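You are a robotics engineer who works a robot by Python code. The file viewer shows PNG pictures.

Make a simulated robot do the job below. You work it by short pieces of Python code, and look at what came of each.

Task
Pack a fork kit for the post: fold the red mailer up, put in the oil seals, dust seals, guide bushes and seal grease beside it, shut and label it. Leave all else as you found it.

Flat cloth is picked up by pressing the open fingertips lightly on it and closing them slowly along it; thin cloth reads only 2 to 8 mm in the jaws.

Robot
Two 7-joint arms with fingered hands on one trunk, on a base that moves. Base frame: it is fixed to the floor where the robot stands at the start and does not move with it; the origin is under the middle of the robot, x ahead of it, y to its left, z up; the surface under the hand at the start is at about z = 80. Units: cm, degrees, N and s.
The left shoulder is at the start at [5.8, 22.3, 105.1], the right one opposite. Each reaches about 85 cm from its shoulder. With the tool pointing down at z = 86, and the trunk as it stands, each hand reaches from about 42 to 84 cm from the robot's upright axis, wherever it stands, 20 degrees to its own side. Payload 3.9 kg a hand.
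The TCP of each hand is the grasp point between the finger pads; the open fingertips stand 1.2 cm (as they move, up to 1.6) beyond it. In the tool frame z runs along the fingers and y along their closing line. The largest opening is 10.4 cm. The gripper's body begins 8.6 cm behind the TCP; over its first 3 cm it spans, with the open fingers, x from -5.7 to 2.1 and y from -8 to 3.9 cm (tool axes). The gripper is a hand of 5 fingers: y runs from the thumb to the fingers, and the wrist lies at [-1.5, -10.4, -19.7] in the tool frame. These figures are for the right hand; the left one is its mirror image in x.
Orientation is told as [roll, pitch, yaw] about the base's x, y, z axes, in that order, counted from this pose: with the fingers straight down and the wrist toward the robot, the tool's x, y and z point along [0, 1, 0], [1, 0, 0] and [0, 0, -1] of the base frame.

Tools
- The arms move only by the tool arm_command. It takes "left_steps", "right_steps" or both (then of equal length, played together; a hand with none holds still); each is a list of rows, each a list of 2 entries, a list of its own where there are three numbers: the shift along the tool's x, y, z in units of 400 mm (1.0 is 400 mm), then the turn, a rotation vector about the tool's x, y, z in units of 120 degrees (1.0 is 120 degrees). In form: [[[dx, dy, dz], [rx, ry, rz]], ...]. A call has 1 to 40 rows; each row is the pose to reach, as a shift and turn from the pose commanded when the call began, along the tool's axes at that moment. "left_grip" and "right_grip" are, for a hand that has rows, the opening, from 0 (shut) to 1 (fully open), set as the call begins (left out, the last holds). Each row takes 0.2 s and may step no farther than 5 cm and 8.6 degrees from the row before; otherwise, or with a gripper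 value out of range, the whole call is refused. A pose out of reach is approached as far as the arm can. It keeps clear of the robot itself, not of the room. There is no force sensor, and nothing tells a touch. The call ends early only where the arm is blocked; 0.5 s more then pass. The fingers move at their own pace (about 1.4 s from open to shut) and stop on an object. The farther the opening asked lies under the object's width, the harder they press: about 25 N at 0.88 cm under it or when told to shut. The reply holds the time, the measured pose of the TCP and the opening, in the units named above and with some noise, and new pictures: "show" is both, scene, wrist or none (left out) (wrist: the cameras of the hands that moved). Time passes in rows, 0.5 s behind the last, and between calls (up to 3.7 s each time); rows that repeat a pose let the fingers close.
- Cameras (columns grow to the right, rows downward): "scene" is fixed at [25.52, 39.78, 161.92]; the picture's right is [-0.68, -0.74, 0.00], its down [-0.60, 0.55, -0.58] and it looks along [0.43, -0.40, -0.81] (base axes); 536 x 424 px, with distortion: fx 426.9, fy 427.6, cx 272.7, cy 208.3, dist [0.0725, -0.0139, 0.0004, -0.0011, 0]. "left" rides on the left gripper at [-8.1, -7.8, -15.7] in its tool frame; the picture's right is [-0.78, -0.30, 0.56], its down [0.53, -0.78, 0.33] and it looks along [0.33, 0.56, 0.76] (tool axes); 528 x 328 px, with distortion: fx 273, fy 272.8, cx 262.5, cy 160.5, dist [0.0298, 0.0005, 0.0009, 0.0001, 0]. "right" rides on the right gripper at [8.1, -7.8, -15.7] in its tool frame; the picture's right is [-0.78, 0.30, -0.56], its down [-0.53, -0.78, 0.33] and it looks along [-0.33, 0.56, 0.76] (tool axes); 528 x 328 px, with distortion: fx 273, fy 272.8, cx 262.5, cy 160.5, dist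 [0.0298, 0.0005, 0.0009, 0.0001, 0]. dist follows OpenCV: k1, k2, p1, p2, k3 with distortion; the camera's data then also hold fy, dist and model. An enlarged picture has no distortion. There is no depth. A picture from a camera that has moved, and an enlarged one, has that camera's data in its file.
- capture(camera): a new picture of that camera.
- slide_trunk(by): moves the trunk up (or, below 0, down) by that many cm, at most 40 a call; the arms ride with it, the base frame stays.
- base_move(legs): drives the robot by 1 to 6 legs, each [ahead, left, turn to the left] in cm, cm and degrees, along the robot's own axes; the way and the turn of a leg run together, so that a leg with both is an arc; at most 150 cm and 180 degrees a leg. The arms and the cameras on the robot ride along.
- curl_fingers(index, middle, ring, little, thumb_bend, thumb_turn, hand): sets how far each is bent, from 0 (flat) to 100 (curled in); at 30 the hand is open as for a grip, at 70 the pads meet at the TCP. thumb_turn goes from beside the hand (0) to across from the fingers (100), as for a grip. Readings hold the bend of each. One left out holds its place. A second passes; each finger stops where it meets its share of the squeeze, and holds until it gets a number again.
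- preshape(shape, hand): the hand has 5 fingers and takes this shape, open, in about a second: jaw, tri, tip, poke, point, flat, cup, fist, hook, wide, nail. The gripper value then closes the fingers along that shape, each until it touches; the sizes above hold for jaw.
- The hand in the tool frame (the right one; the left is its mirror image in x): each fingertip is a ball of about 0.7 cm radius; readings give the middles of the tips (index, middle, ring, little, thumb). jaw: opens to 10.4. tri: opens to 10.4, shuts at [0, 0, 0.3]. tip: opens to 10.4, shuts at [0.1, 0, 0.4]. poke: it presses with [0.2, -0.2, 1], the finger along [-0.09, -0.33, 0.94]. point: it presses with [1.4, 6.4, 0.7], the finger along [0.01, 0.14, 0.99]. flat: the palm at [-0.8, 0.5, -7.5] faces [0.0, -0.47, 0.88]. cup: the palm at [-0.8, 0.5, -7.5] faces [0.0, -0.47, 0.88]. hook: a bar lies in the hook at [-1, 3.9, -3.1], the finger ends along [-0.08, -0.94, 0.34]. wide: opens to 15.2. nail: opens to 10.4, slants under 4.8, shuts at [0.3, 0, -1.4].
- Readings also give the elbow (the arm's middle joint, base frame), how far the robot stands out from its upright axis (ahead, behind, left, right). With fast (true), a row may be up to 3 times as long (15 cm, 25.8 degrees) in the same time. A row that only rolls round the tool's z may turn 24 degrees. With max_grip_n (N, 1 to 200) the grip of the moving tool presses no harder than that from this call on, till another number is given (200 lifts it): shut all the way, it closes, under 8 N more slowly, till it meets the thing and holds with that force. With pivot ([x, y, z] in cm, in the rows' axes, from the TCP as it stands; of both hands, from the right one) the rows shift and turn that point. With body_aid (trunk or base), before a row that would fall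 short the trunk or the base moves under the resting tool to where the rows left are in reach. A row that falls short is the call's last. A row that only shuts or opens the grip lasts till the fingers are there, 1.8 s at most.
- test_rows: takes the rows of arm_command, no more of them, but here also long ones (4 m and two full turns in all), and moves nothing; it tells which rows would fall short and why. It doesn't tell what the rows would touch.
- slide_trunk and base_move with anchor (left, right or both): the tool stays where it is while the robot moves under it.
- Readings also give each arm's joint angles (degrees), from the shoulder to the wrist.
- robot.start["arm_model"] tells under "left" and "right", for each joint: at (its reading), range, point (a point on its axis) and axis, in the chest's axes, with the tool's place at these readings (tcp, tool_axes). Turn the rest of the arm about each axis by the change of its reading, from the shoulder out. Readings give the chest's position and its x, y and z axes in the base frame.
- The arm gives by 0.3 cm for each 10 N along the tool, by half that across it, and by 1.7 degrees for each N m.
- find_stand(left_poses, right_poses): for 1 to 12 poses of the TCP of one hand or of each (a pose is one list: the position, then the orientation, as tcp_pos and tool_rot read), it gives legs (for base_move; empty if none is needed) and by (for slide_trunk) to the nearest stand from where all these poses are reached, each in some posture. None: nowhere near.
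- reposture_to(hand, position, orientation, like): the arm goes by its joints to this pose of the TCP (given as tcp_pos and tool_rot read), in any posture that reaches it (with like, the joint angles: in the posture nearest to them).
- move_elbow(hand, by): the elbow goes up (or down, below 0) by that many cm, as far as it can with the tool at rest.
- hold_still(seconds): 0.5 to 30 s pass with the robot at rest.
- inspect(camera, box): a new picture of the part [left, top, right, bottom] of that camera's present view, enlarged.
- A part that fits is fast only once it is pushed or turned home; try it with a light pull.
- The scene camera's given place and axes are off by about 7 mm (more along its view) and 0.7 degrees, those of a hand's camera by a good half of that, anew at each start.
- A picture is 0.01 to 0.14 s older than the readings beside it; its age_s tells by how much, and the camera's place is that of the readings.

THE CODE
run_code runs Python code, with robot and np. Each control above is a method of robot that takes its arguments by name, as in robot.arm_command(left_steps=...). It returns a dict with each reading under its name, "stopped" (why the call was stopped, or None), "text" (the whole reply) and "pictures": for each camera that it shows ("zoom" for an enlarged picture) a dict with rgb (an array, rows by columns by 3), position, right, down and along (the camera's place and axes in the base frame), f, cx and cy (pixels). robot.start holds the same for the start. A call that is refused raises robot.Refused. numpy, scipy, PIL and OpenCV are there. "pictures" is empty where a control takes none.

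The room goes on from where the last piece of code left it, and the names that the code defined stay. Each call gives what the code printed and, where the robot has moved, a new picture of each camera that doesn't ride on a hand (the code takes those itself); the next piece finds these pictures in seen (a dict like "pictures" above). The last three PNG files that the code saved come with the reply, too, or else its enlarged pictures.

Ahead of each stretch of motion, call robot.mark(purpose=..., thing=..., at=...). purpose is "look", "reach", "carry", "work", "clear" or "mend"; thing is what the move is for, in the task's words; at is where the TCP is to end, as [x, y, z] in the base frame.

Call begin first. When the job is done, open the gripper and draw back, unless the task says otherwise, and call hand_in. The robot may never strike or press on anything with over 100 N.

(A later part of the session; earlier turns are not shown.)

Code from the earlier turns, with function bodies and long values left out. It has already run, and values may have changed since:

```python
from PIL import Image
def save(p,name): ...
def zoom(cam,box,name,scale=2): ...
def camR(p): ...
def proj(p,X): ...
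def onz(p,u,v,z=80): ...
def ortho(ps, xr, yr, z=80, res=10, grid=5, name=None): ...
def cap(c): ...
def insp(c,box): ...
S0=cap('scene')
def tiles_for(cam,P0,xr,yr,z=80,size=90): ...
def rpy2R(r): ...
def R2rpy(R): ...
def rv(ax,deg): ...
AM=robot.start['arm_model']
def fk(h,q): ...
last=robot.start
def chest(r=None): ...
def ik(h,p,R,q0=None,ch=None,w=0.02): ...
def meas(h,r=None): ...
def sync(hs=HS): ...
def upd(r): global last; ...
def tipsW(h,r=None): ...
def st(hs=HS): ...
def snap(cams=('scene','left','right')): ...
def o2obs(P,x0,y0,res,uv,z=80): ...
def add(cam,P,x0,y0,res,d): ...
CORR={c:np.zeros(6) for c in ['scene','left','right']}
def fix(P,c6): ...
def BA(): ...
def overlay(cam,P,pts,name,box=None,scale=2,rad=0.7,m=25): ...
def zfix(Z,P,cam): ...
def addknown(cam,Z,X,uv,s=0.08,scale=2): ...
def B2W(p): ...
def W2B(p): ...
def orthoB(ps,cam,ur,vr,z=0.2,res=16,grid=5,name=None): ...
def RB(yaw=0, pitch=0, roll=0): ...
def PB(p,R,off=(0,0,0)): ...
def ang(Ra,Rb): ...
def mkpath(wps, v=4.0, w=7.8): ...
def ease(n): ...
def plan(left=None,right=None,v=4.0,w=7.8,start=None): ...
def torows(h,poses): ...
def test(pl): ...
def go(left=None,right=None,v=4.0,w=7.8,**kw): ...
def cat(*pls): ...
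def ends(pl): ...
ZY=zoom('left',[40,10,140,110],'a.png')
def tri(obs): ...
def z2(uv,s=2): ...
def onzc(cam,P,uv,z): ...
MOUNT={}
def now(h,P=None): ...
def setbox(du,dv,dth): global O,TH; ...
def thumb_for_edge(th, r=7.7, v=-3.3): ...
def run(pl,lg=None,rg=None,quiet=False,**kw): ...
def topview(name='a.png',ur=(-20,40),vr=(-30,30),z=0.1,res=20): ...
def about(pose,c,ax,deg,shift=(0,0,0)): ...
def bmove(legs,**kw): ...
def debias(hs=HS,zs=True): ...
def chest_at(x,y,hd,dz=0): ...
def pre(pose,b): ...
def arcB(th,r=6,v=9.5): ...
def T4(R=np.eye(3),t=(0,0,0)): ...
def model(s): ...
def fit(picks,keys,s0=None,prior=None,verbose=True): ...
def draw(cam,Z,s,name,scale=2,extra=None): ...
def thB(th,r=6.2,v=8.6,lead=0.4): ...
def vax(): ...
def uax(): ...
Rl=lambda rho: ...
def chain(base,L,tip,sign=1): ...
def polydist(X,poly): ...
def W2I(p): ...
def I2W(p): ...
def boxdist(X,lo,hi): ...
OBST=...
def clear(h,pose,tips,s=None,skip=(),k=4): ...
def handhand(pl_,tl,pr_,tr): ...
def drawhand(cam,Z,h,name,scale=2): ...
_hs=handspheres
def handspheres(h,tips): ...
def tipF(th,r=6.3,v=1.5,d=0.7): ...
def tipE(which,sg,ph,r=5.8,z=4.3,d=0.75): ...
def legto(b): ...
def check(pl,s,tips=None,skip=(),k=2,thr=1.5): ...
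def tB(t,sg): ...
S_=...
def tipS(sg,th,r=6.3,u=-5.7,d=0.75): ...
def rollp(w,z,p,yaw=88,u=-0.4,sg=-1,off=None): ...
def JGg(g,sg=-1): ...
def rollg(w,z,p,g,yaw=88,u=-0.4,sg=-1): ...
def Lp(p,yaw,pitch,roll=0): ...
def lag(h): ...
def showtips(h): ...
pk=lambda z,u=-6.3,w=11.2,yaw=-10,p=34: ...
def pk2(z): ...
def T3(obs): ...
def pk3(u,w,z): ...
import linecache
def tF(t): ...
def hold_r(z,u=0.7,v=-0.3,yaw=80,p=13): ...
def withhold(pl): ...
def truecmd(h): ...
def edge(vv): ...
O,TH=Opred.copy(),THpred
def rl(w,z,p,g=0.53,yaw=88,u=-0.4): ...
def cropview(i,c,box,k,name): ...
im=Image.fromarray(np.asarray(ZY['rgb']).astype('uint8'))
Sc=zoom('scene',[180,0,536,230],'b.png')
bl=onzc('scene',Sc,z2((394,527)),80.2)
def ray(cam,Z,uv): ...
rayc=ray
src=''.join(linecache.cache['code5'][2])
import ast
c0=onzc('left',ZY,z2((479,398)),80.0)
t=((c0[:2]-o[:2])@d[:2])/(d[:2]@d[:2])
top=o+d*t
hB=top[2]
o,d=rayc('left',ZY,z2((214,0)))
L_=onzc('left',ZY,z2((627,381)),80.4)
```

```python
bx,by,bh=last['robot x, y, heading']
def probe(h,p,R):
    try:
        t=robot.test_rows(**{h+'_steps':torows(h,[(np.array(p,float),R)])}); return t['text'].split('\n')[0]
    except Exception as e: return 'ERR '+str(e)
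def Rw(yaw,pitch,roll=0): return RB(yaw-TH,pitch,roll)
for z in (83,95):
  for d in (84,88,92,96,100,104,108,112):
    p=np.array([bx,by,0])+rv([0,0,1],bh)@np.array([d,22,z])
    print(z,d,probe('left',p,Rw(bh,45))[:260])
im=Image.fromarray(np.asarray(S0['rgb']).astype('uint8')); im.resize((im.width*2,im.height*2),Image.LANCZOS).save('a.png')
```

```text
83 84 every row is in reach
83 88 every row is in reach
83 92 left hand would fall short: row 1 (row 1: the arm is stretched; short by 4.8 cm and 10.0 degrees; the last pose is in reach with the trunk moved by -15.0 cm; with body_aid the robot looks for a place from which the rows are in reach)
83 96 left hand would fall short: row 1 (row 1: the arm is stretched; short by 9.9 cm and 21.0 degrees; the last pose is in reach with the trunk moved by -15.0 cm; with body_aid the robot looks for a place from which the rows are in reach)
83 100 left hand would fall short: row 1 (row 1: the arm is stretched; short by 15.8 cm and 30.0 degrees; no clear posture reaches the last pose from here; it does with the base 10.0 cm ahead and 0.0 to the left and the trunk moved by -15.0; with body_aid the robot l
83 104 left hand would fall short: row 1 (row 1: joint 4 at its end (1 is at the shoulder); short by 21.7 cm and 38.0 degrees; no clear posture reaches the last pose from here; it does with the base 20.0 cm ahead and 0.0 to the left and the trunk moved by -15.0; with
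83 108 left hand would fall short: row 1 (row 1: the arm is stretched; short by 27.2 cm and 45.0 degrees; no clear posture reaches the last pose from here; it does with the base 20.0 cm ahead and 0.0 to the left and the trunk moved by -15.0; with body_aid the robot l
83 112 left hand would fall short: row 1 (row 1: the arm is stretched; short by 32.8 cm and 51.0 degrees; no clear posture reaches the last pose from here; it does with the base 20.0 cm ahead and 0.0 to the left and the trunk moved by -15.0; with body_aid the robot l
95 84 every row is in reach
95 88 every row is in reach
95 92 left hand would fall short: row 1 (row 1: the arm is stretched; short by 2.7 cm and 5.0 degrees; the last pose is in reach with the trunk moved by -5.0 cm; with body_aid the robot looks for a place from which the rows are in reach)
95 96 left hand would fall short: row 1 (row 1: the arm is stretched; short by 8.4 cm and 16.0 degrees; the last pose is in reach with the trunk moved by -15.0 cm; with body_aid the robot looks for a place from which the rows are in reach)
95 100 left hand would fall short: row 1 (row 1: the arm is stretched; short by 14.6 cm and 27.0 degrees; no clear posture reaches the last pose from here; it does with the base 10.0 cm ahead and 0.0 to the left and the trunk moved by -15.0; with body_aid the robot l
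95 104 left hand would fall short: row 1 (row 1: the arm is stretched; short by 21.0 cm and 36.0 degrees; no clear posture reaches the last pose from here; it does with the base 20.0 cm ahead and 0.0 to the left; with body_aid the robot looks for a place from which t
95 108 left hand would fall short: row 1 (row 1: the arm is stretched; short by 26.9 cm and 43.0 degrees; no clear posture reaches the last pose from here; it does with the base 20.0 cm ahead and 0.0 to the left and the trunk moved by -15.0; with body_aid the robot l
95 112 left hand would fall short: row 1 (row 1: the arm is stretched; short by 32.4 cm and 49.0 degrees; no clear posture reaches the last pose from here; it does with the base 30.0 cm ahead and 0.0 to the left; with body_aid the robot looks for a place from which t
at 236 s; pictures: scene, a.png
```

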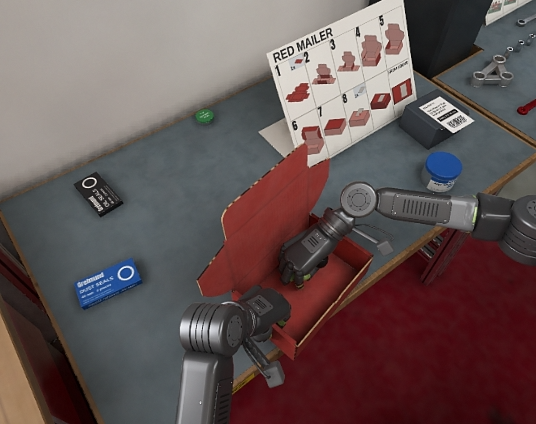

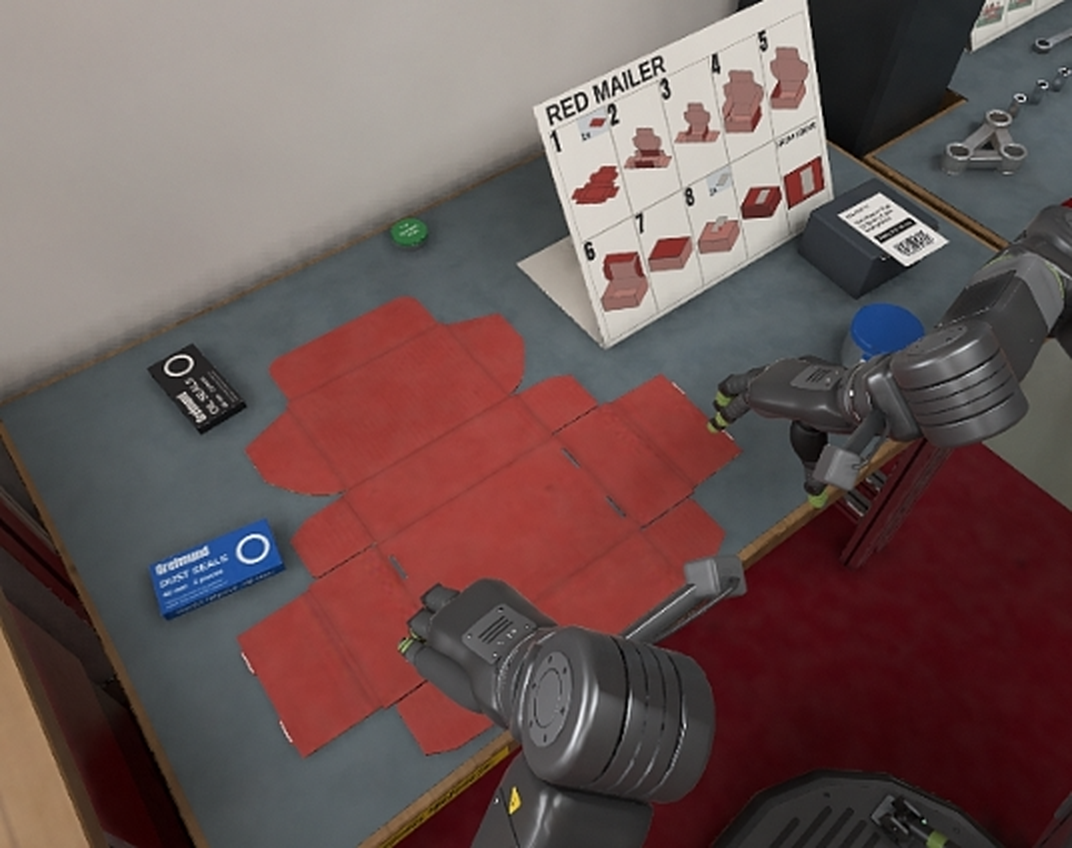

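```python
def RP(d,l,z): return np.array([bx,by,0])+rv([0,0,1],bh)@np.array([d,l,z])
for z in (77,):
  for d in (30,24,20,16,12,8,4,0):
    print('front',z,d,probe('left',RP(d,0,z),Rw(bh-100,45))[:200])
  for l in (30,24,20,16,12,8):
    print('side',z,l,probe('left',RP(0,l,z),Rw(bh-100,20))[:200])
```

```text
front 77 30 every row is in reach
front 77 24 every row is in reach
front 77 20 every row is in reach
front 77 16 every row is in reach
front 77 12 every row is in reach
front 77 8 left hand would fall short: row 1 (row 1: joint 4 at its end (1 is at the shoulder); short by 10.5 cm and 11.0 degrees; the last pose is in reach with the trunk moved by 5.0 cm; with body_aid the robo
front 77 4 left hand would fall short: row 1 (row 1: joint 4 at its end (1 is at the shoulder); short by 17.6 cm and 16.0 degrees; the last pose is in reach with the trunk moved by 15.0 cm; with body_aid the rob
front 77 0 left hand would fall short: row 1 (row 1: joint 4 at its end (1 is at the shoulder); short by 23.3 cm and 20.0 degrees; the last pose is in reach with the trunk moved by 15.0 cm; with body_aid the rob
side 77 30 left hand would fall short: row 1 (row 1: joint 4 at its end (1 is at the shoulder); short by 20.1 cm and 9.0 degrees; another posture of the arm reaches the last pose; with body_aid the robot looks f
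side 77 24 left hand would fall short: row 1 (row 1: joint 4 at its end (1 is at the shoulder); short by 24.9 cm and 11.0 degrees; the last pose is in reach with the trunk moved by 5.0 cm; with body_aid the robo
side 77 20 left hand would fall short: row 1 (row 1: joint 4 at its end (1 is at the shoulder); short by 25.6 cm and 12.0 degrees; the last pose is in reach with the trunk moved by 5.0 cm; with body_aid the robo
side 77 16 left hand would fall short: row 1 (row 1: joint 4 at its end (1 is at the shoulder); short by 25.8 cm and 12.0 degrees; the last pose is in reach with the trunk moved by 10.0 cm; with body_aid the rob
side 77 12 left hand would fall short: row 1 (row 1: joint 4 at its end (1 is at the shoulder); short by 26.0 cm and 12.0 degrees; the last pose is in reach with the trunk moved by 15.0 cm; with body_aid the rob
side 77 8 left hand would fall short: row 1 (row 1: joint 4 at its end (1 is at the shoulder); short by 25.7 cm and 12.0 degrees; the last pose is in reach with the trunk moved by 20.0 cm; with body_aid the rob
at 236 s; pictures: scene
```

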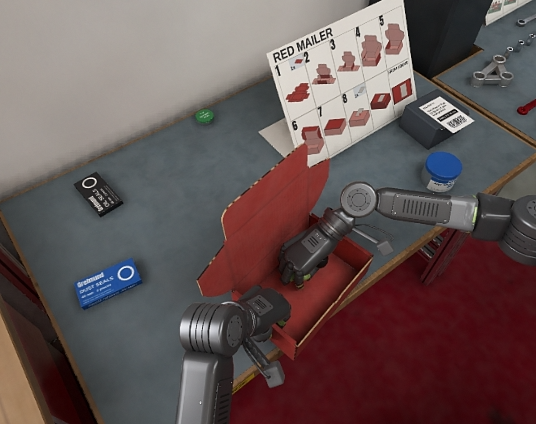

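```python
Zo=zoom('scene',[60,160,140,224],'a.png'); Zd=zoom('scene',[68,250,154,318],'b.png'); Zg=zoom('scene',[185,100,225,132],'c.png')
```

```text
at 236 s; pictures: a.png, b.png, c.png
```

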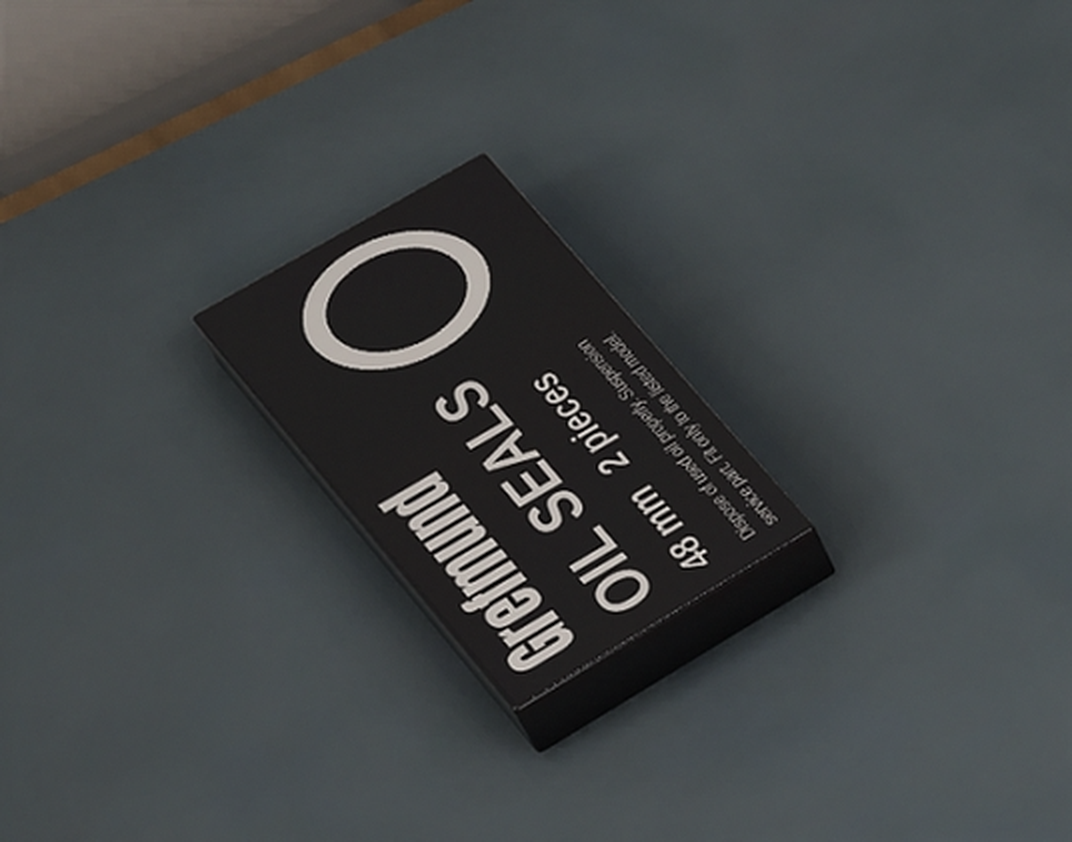

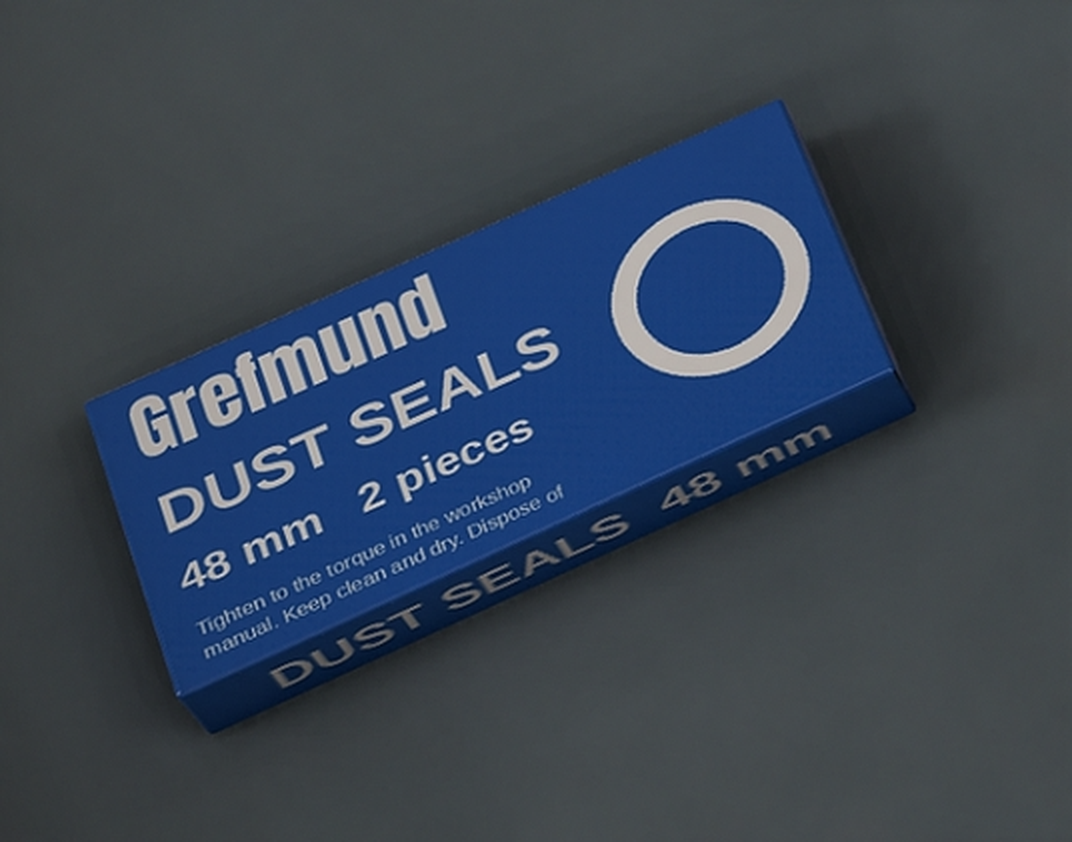

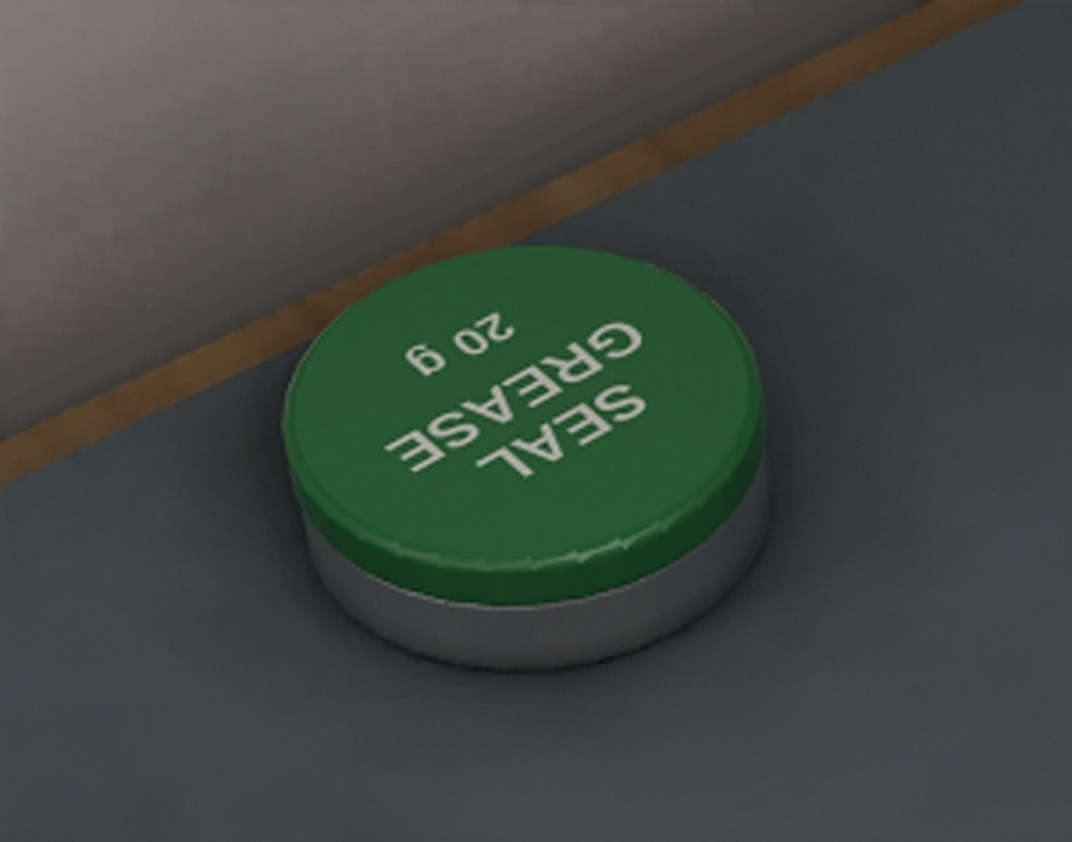

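```python
import inspect as _i
from PIL import Image
for c in ['scene','left','right']:
    r=robot.capture(camera=c); P=r['pictures'][c]
    Image.fromarray(P['rgb']).resize((P['rgb'].shape[1]*2,P['rgb'].shape[0]*2),Image.LANCZOS).save(f'now_{c}.png')
    print(c,P['position'],P['along'])
st()
print(last['text'])
```

```text
scene [ 25.52  39.78 161.92] [ 0.43 -0.4  -0.81]
left [36.86 27.76 99.93] [ 0.39 -0.52 -0.76]
right [40.93 -1.57 93.95] [ 0.39  0.72 -0.56]
left [45.77 20.74 84.04] [  0.4  -0.1 -84.8] err [ 0.04  0.1  -0.18] open 1.2 q [ 72.  26. -49.  86.  82. -84. -35.]
right [50.04  9.98 81.2 ] [  0.1 -17.1  85.2] err [0.1  0.23 0.81] open 0.0 q [ 86.  30. -82.  68. 127. -57. -66.]
clock: 235.9
left_tcp_pos: [45.77, 20.74, 84.04]
left_tool_rot: [0.4, -0.1, -84.8]
left_opening: 1.2
left_shape: jaw
left_bend: [67.0, 66.0, 67.0, 69.0, 66.0, 100.0]
left_fingertips: [[-0.56, 1.18, 0.27], [1.11, 1.28, 0.32], [2.71, 1.23, -0.08], [4.2, 1.05, -1.24], [0.01, -1.03, 0.15]]
left_joint angles: [71.9, 25.8, -48.6, 86.2, 82.4, -83.5, -34.7]
left_elbow: [25.85, 50.82, 92.34]
right_tcp_pos: [50.04, 9.98, 81.2]
right_tool_rot: [0.1, -17.1, 85.2]
right_opening: 0.0
right_shape: poke
right_bend: [74.0, 93.0, 95.0, 96.0, 100.0, 100.0]
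right_fingertips: [[0.44, -0.76, -0.12], [-0.99, -0.38, -4.67], [-2.49, -0.67, -5.57], [-3.66, -0.77, -6.12], [0.61, -0.41, -4.14]]
right_joint angles: [86.3, 30.4, -81.7, 68.4, 126.8, -56.6, -66.2]
right_elbow: [24.41, -21.89, 98.58]
trunk travel left (down, up): [-17.5, 21.6]
robot x, y, heading: [-8.96, 16.51, -2.2]
stands out: [65.1, 42.3, 43.3, 44.3]
chest position: [-6.62, 16.55, 106.12]
chest axes: [[0.9851, -0.0358, -0.1684], [0.0362, 0.9993, -0.0006], [0.1683, -0.0055, 0.9857]]
at 236 s; pictures: now_scene.png, now_left.png, now_right.png
```

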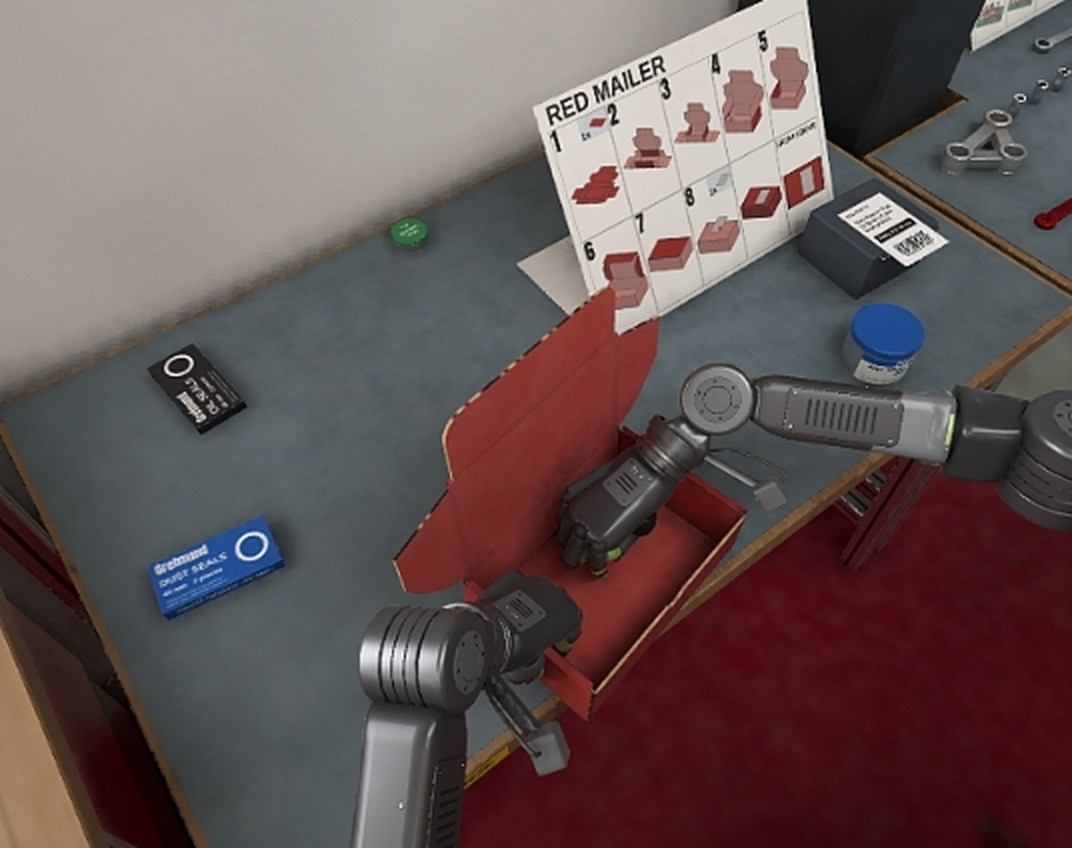

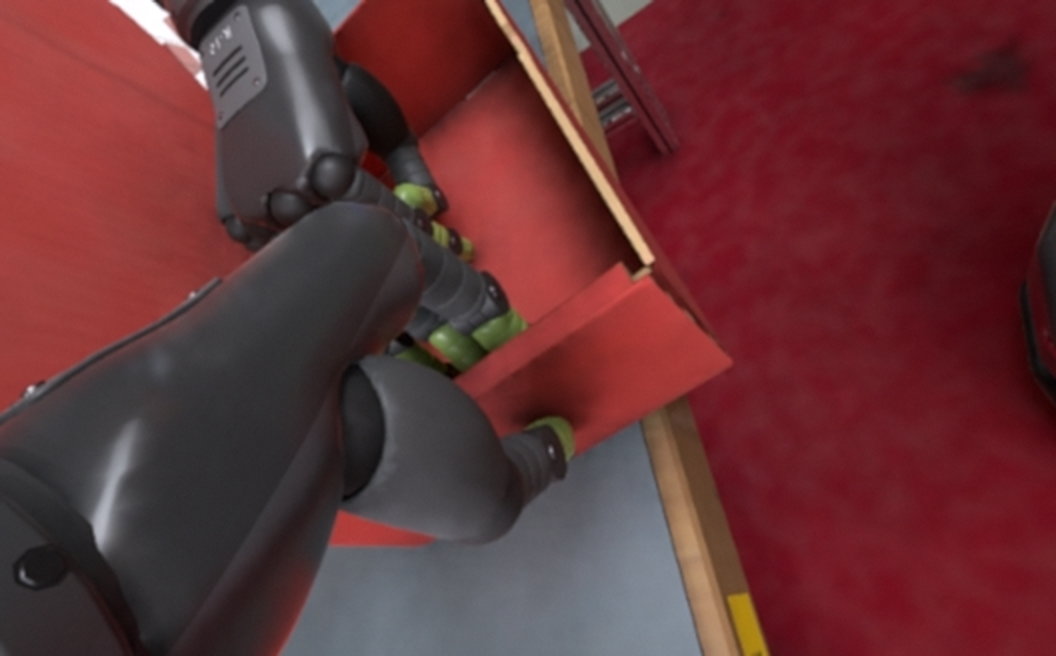

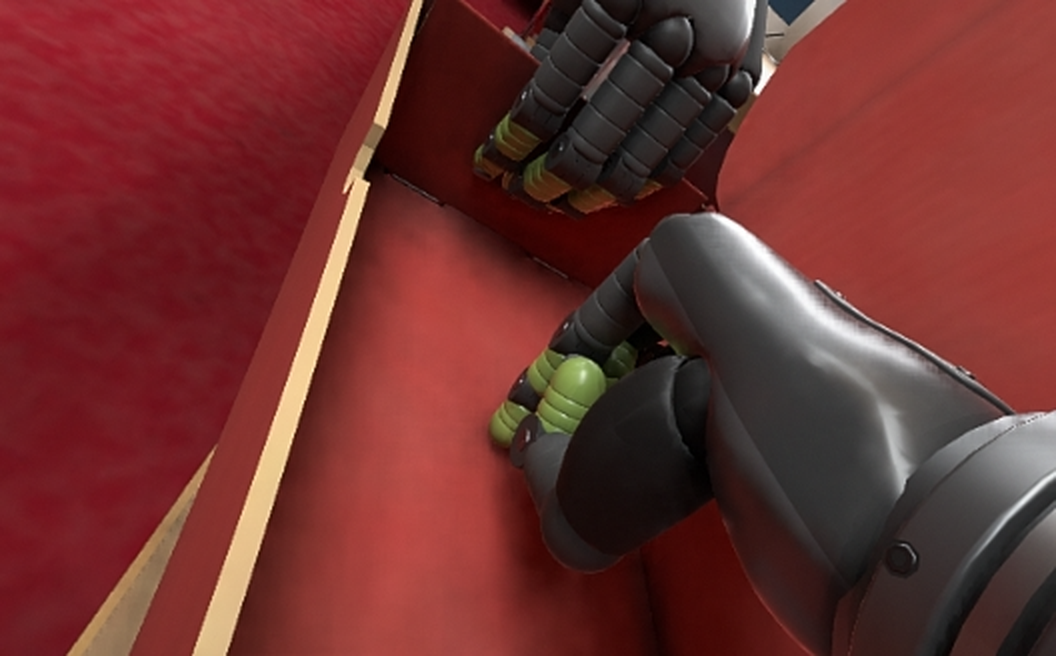

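```python
np.set_printoptions(precision=2,suppress=True)
def rect(cam,Z,tops,bots):
    B=np.array([onzc(cam,Z,z2(u),80) for u,_ in bots])
    hs=[]
    for (u,i),b in zip(bots,B):
        best=min(np.arange(80.5,85,0.02),key=lambda z:np.linalg.norm(onzc(cam,Z,z2(tops[i]),z)[:2]-b[:2])); hs.append(best)
    z=np.mean(hs); T=np.array([onzc(cam,Z,z2(u),z) for u in tops])
    e=[T[(i+1)%4]-T[i] for i in range(4)]
    print('h',np.array(hs)-80,'centre',T.mean(0),'edges',[round(np.linalg.norm(x),2) for x in e],'dirs',[round(np.degrees(np.arctan2(x[1],x[0])),1) for x in e]); print(T)
    return T
To=rect('scene',Zo,[(193,319),(486,153),(812,527),(513,709)],[((540,752),3),((835,571),2)])
Td=rect('scene',Zd,[(85,407),(779,99),(893,370),(178,693)],[((213,734),3),((916,409),2)])
for z in (81.5,82,82.5):
    a,b,c=[onzc('scene',Zg,z2(u),z) for u in [(524,405),(285,405),(765,405)]]; print(z,a,np.linalg.norm(b-c), np.linalg.norm(onzc('scene',Zg,z2((520,670)),80)[:2]-a[:2]))
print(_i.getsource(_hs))
print(AM['left']['range']); print(np.array(AM['left']['point']),np.array(AM['left']['axis']),AM['left']['at'])
print(MOUNT['left'])
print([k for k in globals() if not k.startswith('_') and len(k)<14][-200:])
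```

```text
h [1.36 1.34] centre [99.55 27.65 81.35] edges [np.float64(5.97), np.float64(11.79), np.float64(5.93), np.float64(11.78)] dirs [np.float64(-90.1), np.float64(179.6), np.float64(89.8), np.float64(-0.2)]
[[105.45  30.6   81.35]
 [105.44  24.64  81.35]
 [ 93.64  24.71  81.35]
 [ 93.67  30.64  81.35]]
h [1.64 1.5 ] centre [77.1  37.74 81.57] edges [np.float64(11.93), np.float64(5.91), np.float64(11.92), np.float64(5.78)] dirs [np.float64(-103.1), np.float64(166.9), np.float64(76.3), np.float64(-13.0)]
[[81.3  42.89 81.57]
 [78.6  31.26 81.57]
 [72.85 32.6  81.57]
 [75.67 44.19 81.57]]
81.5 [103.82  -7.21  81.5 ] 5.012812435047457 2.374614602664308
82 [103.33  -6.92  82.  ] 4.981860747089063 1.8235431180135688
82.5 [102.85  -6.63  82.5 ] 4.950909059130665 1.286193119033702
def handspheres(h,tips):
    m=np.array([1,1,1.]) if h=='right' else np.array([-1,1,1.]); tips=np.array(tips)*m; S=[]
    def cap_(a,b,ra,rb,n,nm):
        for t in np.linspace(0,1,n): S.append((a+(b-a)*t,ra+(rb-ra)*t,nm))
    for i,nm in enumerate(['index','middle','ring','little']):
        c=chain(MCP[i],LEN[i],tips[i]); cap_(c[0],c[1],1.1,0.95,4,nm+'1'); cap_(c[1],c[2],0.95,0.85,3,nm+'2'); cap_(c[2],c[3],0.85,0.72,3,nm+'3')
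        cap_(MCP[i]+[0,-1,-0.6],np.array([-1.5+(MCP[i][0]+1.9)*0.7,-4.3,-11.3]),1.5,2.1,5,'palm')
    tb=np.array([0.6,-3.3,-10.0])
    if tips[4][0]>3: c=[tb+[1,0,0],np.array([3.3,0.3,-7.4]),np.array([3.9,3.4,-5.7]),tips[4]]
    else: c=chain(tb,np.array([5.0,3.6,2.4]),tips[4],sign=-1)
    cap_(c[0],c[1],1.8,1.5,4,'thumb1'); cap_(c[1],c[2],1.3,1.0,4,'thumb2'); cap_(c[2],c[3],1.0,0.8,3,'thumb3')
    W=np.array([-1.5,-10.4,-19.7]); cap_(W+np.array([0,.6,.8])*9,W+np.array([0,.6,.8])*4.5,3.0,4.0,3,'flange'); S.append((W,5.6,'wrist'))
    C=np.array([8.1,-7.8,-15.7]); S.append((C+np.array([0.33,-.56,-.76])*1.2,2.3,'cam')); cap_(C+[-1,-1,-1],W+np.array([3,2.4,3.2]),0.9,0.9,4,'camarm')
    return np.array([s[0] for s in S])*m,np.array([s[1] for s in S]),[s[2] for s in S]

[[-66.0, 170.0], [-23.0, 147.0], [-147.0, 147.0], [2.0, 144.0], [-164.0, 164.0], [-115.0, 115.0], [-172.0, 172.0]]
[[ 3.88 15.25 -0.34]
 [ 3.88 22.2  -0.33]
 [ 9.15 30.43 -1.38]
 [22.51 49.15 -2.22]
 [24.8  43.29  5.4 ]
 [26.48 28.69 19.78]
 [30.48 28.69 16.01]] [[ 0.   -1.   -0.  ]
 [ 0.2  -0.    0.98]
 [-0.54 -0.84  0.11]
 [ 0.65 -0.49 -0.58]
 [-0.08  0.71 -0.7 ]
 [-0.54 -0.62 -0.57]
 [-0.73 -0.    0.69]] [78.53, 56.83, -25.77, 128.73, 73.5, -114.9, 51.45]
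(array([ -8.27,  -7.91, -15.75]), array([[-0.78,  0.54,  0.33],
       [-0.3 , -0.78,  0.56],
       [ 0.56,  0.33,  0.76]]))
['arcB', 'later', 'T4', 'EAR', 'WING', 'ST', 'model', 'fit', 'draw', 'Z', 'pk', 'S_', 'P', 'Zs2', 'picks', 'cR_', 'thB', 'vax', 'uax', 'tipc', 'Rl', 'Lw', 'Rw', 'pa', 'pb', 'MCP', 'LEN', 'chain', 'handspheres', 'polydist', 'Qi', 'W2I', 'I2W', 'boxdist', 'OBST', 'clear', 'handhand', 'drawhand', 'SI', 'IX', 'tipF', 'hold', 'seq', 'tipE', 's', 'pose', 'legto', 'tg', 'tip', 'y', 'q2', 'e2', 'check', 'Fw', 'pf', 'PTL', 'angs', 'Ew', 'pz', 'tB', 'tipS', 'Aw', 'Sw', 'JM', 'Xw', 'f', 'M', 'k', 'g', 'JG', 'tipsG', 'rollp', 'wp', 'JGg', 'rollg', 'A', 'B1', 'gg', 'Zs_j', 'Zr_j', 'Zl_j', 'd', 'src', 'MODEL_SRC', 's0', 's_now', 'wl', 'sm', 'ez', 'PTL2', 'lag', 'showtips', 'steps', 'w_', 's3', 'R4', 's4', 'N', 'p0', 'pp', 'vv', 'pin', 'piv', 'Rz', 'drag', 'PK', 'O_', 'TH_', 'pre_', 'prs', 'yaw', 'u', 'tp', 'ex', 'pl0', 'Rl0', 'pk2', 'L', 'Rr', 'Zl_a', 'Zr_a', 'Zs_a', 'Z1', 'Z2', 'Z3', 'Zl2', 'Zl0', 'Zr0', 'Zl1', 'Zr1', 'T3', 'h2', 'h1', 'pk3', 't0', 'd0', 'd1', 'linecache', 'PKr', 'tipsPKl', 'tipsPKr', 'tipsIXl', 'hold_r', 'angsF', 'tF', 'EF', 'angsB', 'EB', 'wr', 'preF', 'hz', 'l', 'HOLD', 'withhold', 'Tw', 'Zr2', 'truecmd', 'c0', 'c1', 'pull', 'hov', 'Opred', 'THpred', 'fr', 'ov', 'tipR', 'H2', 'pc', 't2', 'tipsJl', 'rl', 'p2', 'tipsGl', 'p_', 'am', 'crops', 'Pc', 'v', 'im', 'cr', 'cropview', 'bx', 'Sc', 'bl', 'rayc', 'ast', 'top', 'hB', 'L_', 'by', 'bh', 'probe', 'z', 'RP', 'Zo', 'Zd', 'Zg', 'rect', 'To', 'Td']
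at 236 s; pictures: none, as the robot has not moved
```

```python
Image.fromarray(np.asarray(ZY['rgb']).astype('uint8')).resize((ZY['rgb'].shape[1]*2,ZY['rgb'].shape[0]*2),Image.LANCZOS).save('zy.png')
Zc=zoom('scene',[270,0,430,170],'card.png')
Zg2=zoom('scene',[180,95,230,140],'tin.png')
print(ZY['position'],ZY['along'])
```

```text
[55.55 31.11 98.98] [ 0.33 -0.56 -0.76]
at 236 s; pictures: zy.png, card.png, tin.png
```

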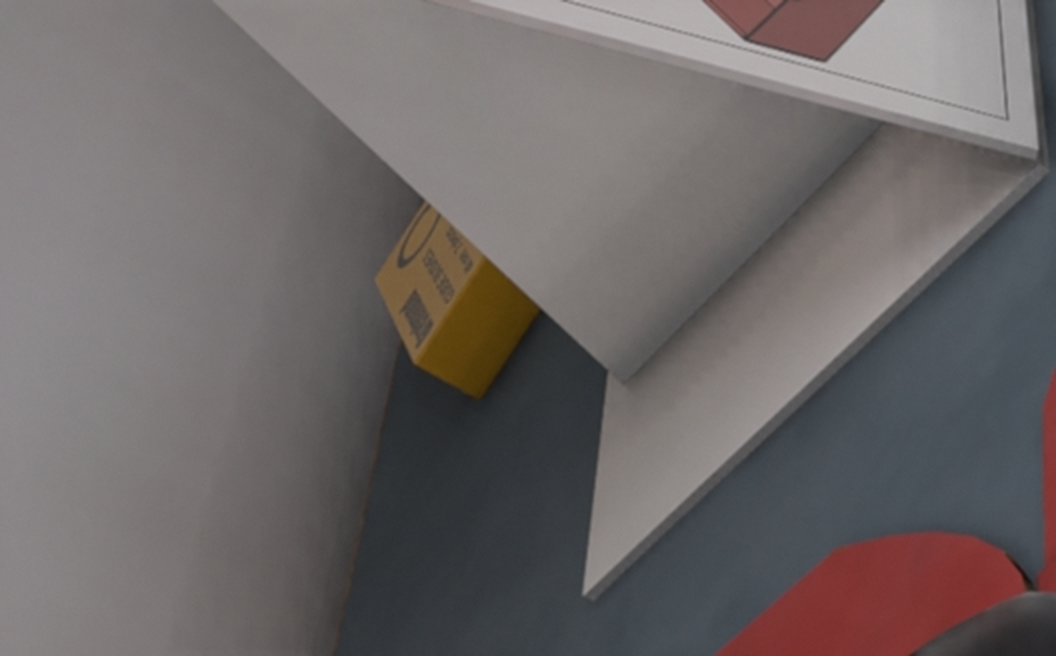

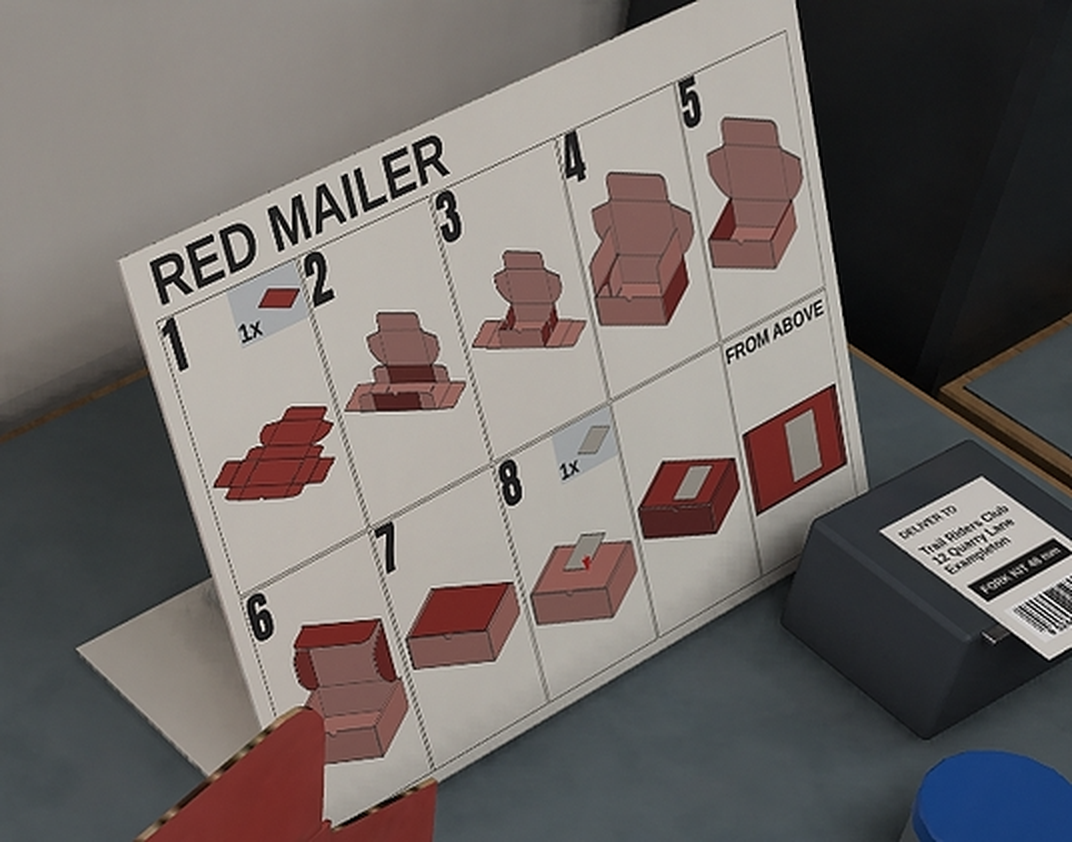

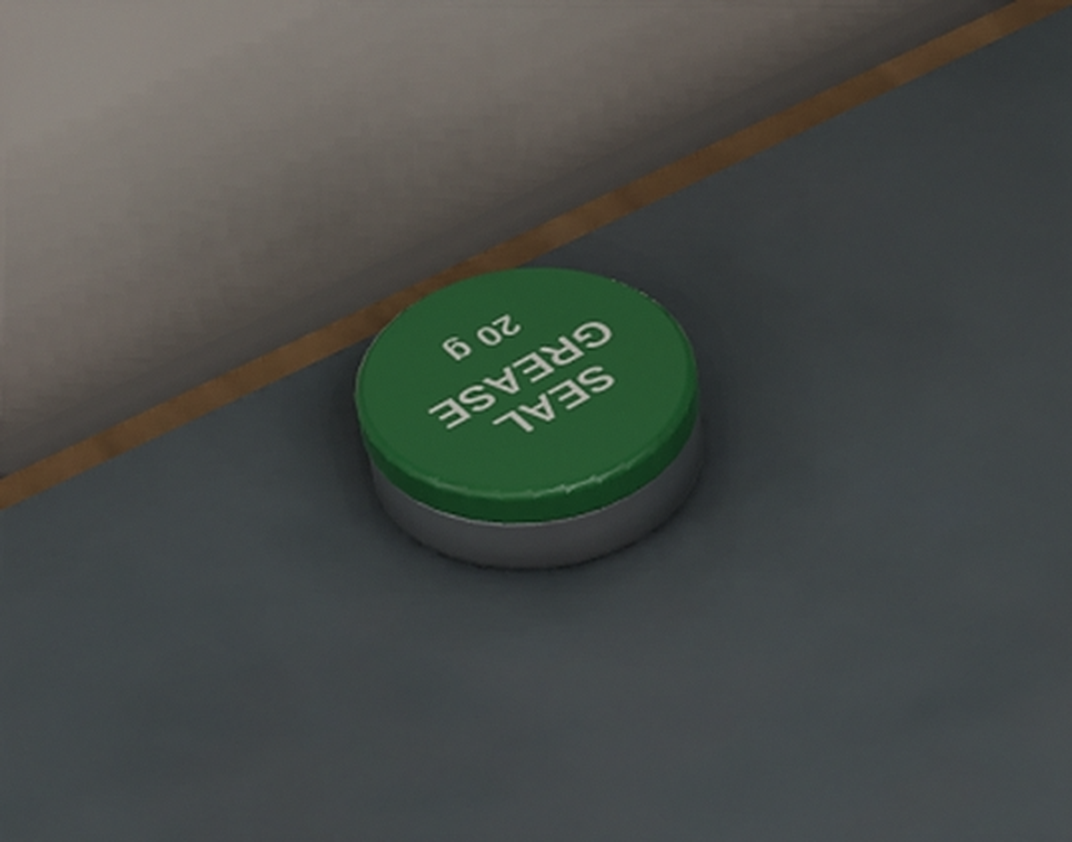

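```python
a=onzc('scene',Zg2,z2((0,478)),80); b=onzc('scene',Zg2,z2((1010,0)),80); print('back edge',a,b,W2I(a),W2I(b))
t=robot.test_rows(left_steps=[[[0,0,-0.1],[0,0,0]]]); print(t['text']); print(t.keys())
# bushes again
for nm,top,bot in [('A',(415,362),(480,397))]:
    b=onzc('left',ZY,z2(bot),80); 
    z=min(np.arange(80.5,86,0.02),key=lambda z:np.linalg.norm(onzc('left',ZY,z2(top),z)[:2]-b[:2])); print(b,z)
for u in [(415,362),(377,278),(483,255),(425,203)]: print(u,onzc('left',ZY,z2(u),z))
print('foot',[onzc('left',ZY,z2(u),80) for u in [(587,602),(1045,178),(607,380)]], onzc('left',ZY,z2((624,382)),80.4))
print('edge',[ (onzc('left',ZY,z2(u),80),W2I(onzc('left',ZY,z2(u),80))) for u in [(337,650),(398,350)]])
print('card foot scene',[onzc('scene',Zc,z2(u),80.4) for u in [(77,649),(210,580),(205,775)]])
```

```text
back edge [108.84  -1.06  80.  ] [107.18 -18.92  80.  ] [50.28 -9.18  0.  ] [ 50.37 -27.12   0.  ]
every row is in reach
left fingertips at the last pose, as now bent (base frame): [[45.3, 19.6, 87.9], [47.0, 19.8, 87.9], [48.6, 19.8, 88.3], [50.1, 20.1, 89.4], [45.7, 21.6, 88.1]]
dict_keys(['stopped', 'text', 'every row is in reach', 'left fingertips at the last pose, as now bent (base frame)', 'pictures'])
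[ 97.03 -31.81  80.  ] 82.05999999999969
(415, 362) [ 97.06 -31.78  82.06]
(377, 278) [100.95 -41.49  82.06]
(483, 255) [ 93.23 -33.63  82.06]
(425, 203) [ 97.93 -42.86  82.06]
foot [array([ 90.05, -14.62,  80.  ]), array([ 71.35, -12.67,  80.  ]), array([ 89.41, -24.4 ,  80.  ])] [ 87.82 -22.14  80.4 ]
edge [(array([105.02, -26.  ,  80.  ]), array([ 48.91, -34.38,   0.  ])), (array([103.66, -42.08,  80.  ]), array([ 49.13, -50.51,   0.  ]))]
card foot scene [array([ 90.07, -14.78,  80.4 ]), array([ 89.19, -23.81,  80.4 ]), array([ 78.75, -13.59,  80.4 ])]
at 236 s; pictures: scene
```

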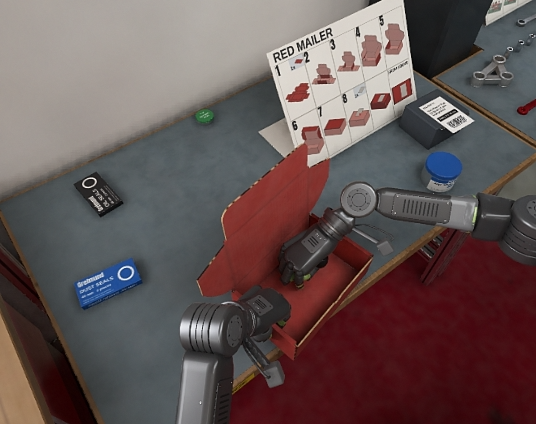

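```python
wd=np.array([-0.097,-0.995,0]); bk=np.array([0.995,-0.097,0])
cF=np.array([71.4,-12.8,80]); cT=np.array([86,-14.4,106.4])
CARD={'board':np.array([cF,cT,cT+41.8*wd,cF+41.8*wd]),
      'foot':np.array([cF+[0,0,.3],cF+18.7*bk+[0,0,.3],cF+18.7*bk+41.8*wd+[0,0,.3],cF+41.8*wd+[0,0,.3]]),
      'leg':np.array([[87.8,-22.1,80.4],[82.8,-21.6,98.5],np.array([82.8,-21.6,98.5])+27*wd,np.array([87.8,-22.1,80.4])+27*wd])}
OBST['table']=([-17.4,-75,-5],[50.3,37,0]); OBST['wall']=([50.3,-200,-10],[60,200,100])
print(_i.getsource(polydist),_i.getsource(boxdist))
print(W2I([48,-36,80]),W2I([58,-42,80]))
S_.update(sl=90,il=180,eFl=90,eBl=90,kl=-7)
def armspheres(J):
    # J: joint points 0..6 ; 1 shoulder, 3 elbow, 5 wrist
    S=[];r=[];nm=[]
    for t in np.linspace(0,1,9): S.append(J[1]+(J[3]-J[1])*t); r.append(5.3 if t<.3 else 5.0); nm.append('upper')
    for t in np.linspace(0,1,9): S.append(J[3]+(J[5]-J[3])*t); r.append(5.2 if t<.3 else 4.2); nm.append('fore')
    return np.array(S),np.array(r),nm
def mailerW(O2,TH2,s=None):
    M=model(s or S_); Q=rv([0,0,1],TH2)
    return {n:W2B(p)@Q.T+np.array([O2[0],O2[1],80]) for n,p in M.items() if len(p)>3}
def dists(X,r,polys,boxes=True):
    D={n:polydist(X,p)-0.15-r for n,p in polys.items()}
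    if boxes:
        XI=W2I(X)
        for n,b in OBST.items(): D[n]=boxdist(XI,*b)-r
    return D
def report(h,pose,tips,J,polys,k=5,skip=()):
    C,r,nm=handspheres(h,tips); X=C@pose[1].T+pose[0]
    if J is not None:
        A_,ra,na=armspheres(J); X=np.r_[X,A_]; r=np.r_[r,ra]; nm=nm+na
    out={}
    for n,d in dists(X,r,polys).items():
        if n in skip: continue
        j=d.argmin(); out[n+':'+nm[j]]=round(float(d[j]),1)
    return dict(sorted(out.items(),key=lambda a:a[1])[:k])
tipsWl=np.array([[-0.6,8.3,-1.4],[1.1,8.3,-1.3],[2.8,8.3,-1.7],[4.3,7.6,-3.4],[0,-8.3,-1.4]])
tipsW12=np.array([[-0.6,7.0,-0.3],[1.1,7.0,-.2],[2.8,7.1,-.6],[4.3,6.6,-2.5],[0,-7.0,-.4]])
tipsJo=np.array([[-0.6,5.9,0.3],[1.1,5.9,0.4],[2.8,6,0],[4.3,5.7,-1.9],[0,-6,0.2]])
def tipsJ(w):
    t=w/10.4; return tipsJo*t+(1-t)*np.array([[-0.6,.7,.4],[1.1,.7,.4],[2.7,.8,0],[4.2,1,-1.2],[0,-.8,.3]])
cB=np.array([99.0,-36.63,81])+2.75*np.array([-0.928,-0.372,0]); print(cB)
for pit in (0,10,20):
  for rol in (-20,-10,0,10,20):
    R=Rw(-68.2,pit,rol); p=cB+[0,0,0.6]-0.6*R[:,0]
    print(pit,rol,(p+R@[1.5,-10.4,-19.7]).round(1),report('left',(p,R),tipsW12,None,CARD,4))
```

```text
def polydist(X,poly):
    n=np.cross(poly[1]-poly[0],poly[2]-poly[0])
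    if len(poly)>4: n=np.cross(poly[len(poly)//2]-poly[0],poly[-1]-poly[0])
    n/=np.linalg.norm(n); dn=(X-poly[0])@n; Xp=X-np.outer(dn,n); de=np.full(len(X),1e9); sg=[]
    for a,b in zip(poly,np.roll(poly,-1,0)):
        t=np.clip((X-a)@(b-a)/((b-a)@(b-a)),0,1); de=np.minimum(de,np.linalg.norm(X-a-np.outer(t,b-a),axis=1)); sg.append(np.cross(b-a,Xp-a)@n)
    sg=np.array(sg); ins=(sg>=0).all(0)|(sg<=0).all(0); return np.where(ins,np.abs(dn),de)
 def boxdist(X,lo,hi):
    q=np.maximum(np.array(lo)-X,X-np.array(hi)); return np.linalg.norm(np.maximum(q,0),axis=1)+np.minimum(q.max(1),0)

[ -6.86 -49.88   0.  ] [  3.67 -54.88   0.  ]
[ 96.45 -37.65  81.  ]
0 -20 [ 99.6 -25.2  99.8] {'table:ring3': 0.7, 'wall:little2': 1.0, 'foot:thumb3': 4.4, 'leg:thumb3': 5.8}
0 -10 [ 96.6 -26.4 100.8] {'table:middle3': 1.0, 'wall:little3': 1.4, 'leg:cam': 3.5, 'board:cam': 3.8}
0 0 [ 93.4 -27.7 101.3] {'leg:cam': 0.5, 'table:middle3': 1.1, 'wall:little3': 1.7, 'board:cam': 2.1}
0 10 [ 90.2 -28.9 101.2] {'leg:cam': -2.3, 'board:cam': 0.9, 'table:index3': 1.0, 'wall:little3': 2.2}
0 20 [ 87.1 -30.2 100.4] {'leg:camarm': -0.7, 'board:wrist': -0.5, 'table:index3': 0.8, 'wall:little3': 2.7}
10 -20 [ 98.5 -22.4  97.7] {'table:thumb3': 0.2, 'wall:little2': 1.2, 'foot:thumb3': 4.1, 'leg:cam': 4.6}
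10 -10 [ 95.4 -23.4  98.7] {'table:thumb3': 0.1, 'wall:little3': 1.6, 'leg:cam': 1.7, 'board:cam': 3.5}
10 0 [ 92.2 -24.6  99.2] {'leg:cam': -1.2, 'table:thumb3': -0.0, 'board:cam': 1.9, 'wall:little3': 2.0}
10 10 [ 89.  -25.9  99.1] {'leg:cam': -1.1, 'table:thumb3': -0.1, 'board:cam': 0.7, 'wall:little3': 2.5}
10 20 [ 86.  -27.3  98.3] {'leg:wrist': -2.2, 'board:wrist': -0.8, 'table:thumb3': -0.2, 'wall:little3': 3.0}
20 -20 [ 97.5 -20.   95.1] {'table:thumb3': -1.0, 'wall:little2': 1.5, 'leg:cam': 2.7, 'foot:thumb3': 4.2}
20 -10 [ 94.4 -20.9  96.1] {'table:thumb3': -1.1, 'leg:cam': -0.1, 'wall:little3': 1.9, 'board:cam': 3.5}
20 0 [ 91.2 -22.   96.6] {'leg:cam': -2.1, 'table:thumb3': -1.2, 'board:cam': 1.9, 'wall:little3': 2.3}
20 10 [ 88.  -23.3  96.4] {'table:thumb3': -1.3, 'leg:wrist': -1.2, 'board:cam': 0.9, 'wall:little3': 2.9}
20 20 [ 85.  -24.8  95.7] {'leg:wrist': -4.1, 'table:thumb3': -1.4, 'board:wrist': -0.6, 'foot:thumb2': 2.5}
at 236 s; pictures: none, as the robot has not moved
```

```python
x0,y0,h0=last['robot x, y, heading']
def RF(p): return np.array([x0,y0,0])+rv([0,0,1],h0)@np.asarray(p,float)
def probe_path(h,wps):
    try:
        t=robot.test_rows(**{h+'_steps':torows(h,wps)}); return t['text'].split('\n')[0]
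    except Exception as e: return 'ERR '+str(e)
for xx in (10,0,-8,-16):
    R=Rw(h0-90,45,0)   # fingers point toward the body
    wps=[(RF([40,35,85]),Rw(h0-85,0,0)),(RF([xx+15,42,80]),Rw(h0-90,10,0))]+[(RF([xx,y,77]),Rw(h0-110,20,0)) for y in np.arange(32,0,-1.0)]
    print(xx,probe_path('left',wps)[:400])
```

```text
10 left hand would fall short: row 14, 15, 16, 17, 18, 19, 20, 21, 22, 23, 24, 25, 26, 27, 28, 29, 30, 31, 32, 33, 34 (row 14: joint 4 at its end (1 is at the shoulder); short by 1.1 cm and 0.0 degrees; the last pose is in reach with the trunk moved by 5.0 cm; with body_aid the robot looks for a place from which the rows are in reach)
0 left hand would fall short: row 10, 11, 12, 13, 14, 15, 16, 17, 18, 19, 20, 21, 22, 23, 24, 25, 26, 27, 28, 29, 30, 31, 32, 33, 34 (row 10: joint 4 at its end (1 is at the shoulder); short by 0.9 cm and 0.0 degrees; the last pose is in reach with the trunk moved by 20.0 cm; with body_aid the robot looks for a place from which the rows are in reach)
-8 left hand would fall short: row 11, 12, 13, 14, 15, 16, 17, 18, 19, 20, 21, 22, 23, 24, 25, 26, 27, 28, 29, 30, 31, 32, 33, 34 (row 11: joint 4 at its end (1 is at the shoulder); short by 0.6 cm and 0.0 degrees; no clear posture reaches the last pose from here; it does with the base 10.0 cm ahead and 0.0 to the left and the trunk moved by -15.0; with body_aid the robot looks for a place from which
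-16 left hand would fall short: row 14, 15, 16, 17, 18, 19, 20, 21, 22, 23, 24, 25, 26, 27, 28, 29, 30, 31, 32, 33, 34 (row 14: joint 3, 7 at its end (1 is at the shoulder); short by 1.2 cm and 0.0 degrees; the last pose is in reach with the trunk moved by -15.0 cm; with body_aid the robot looks for a place from which the rows are in reach)
at 236 s; pictures: scene
```

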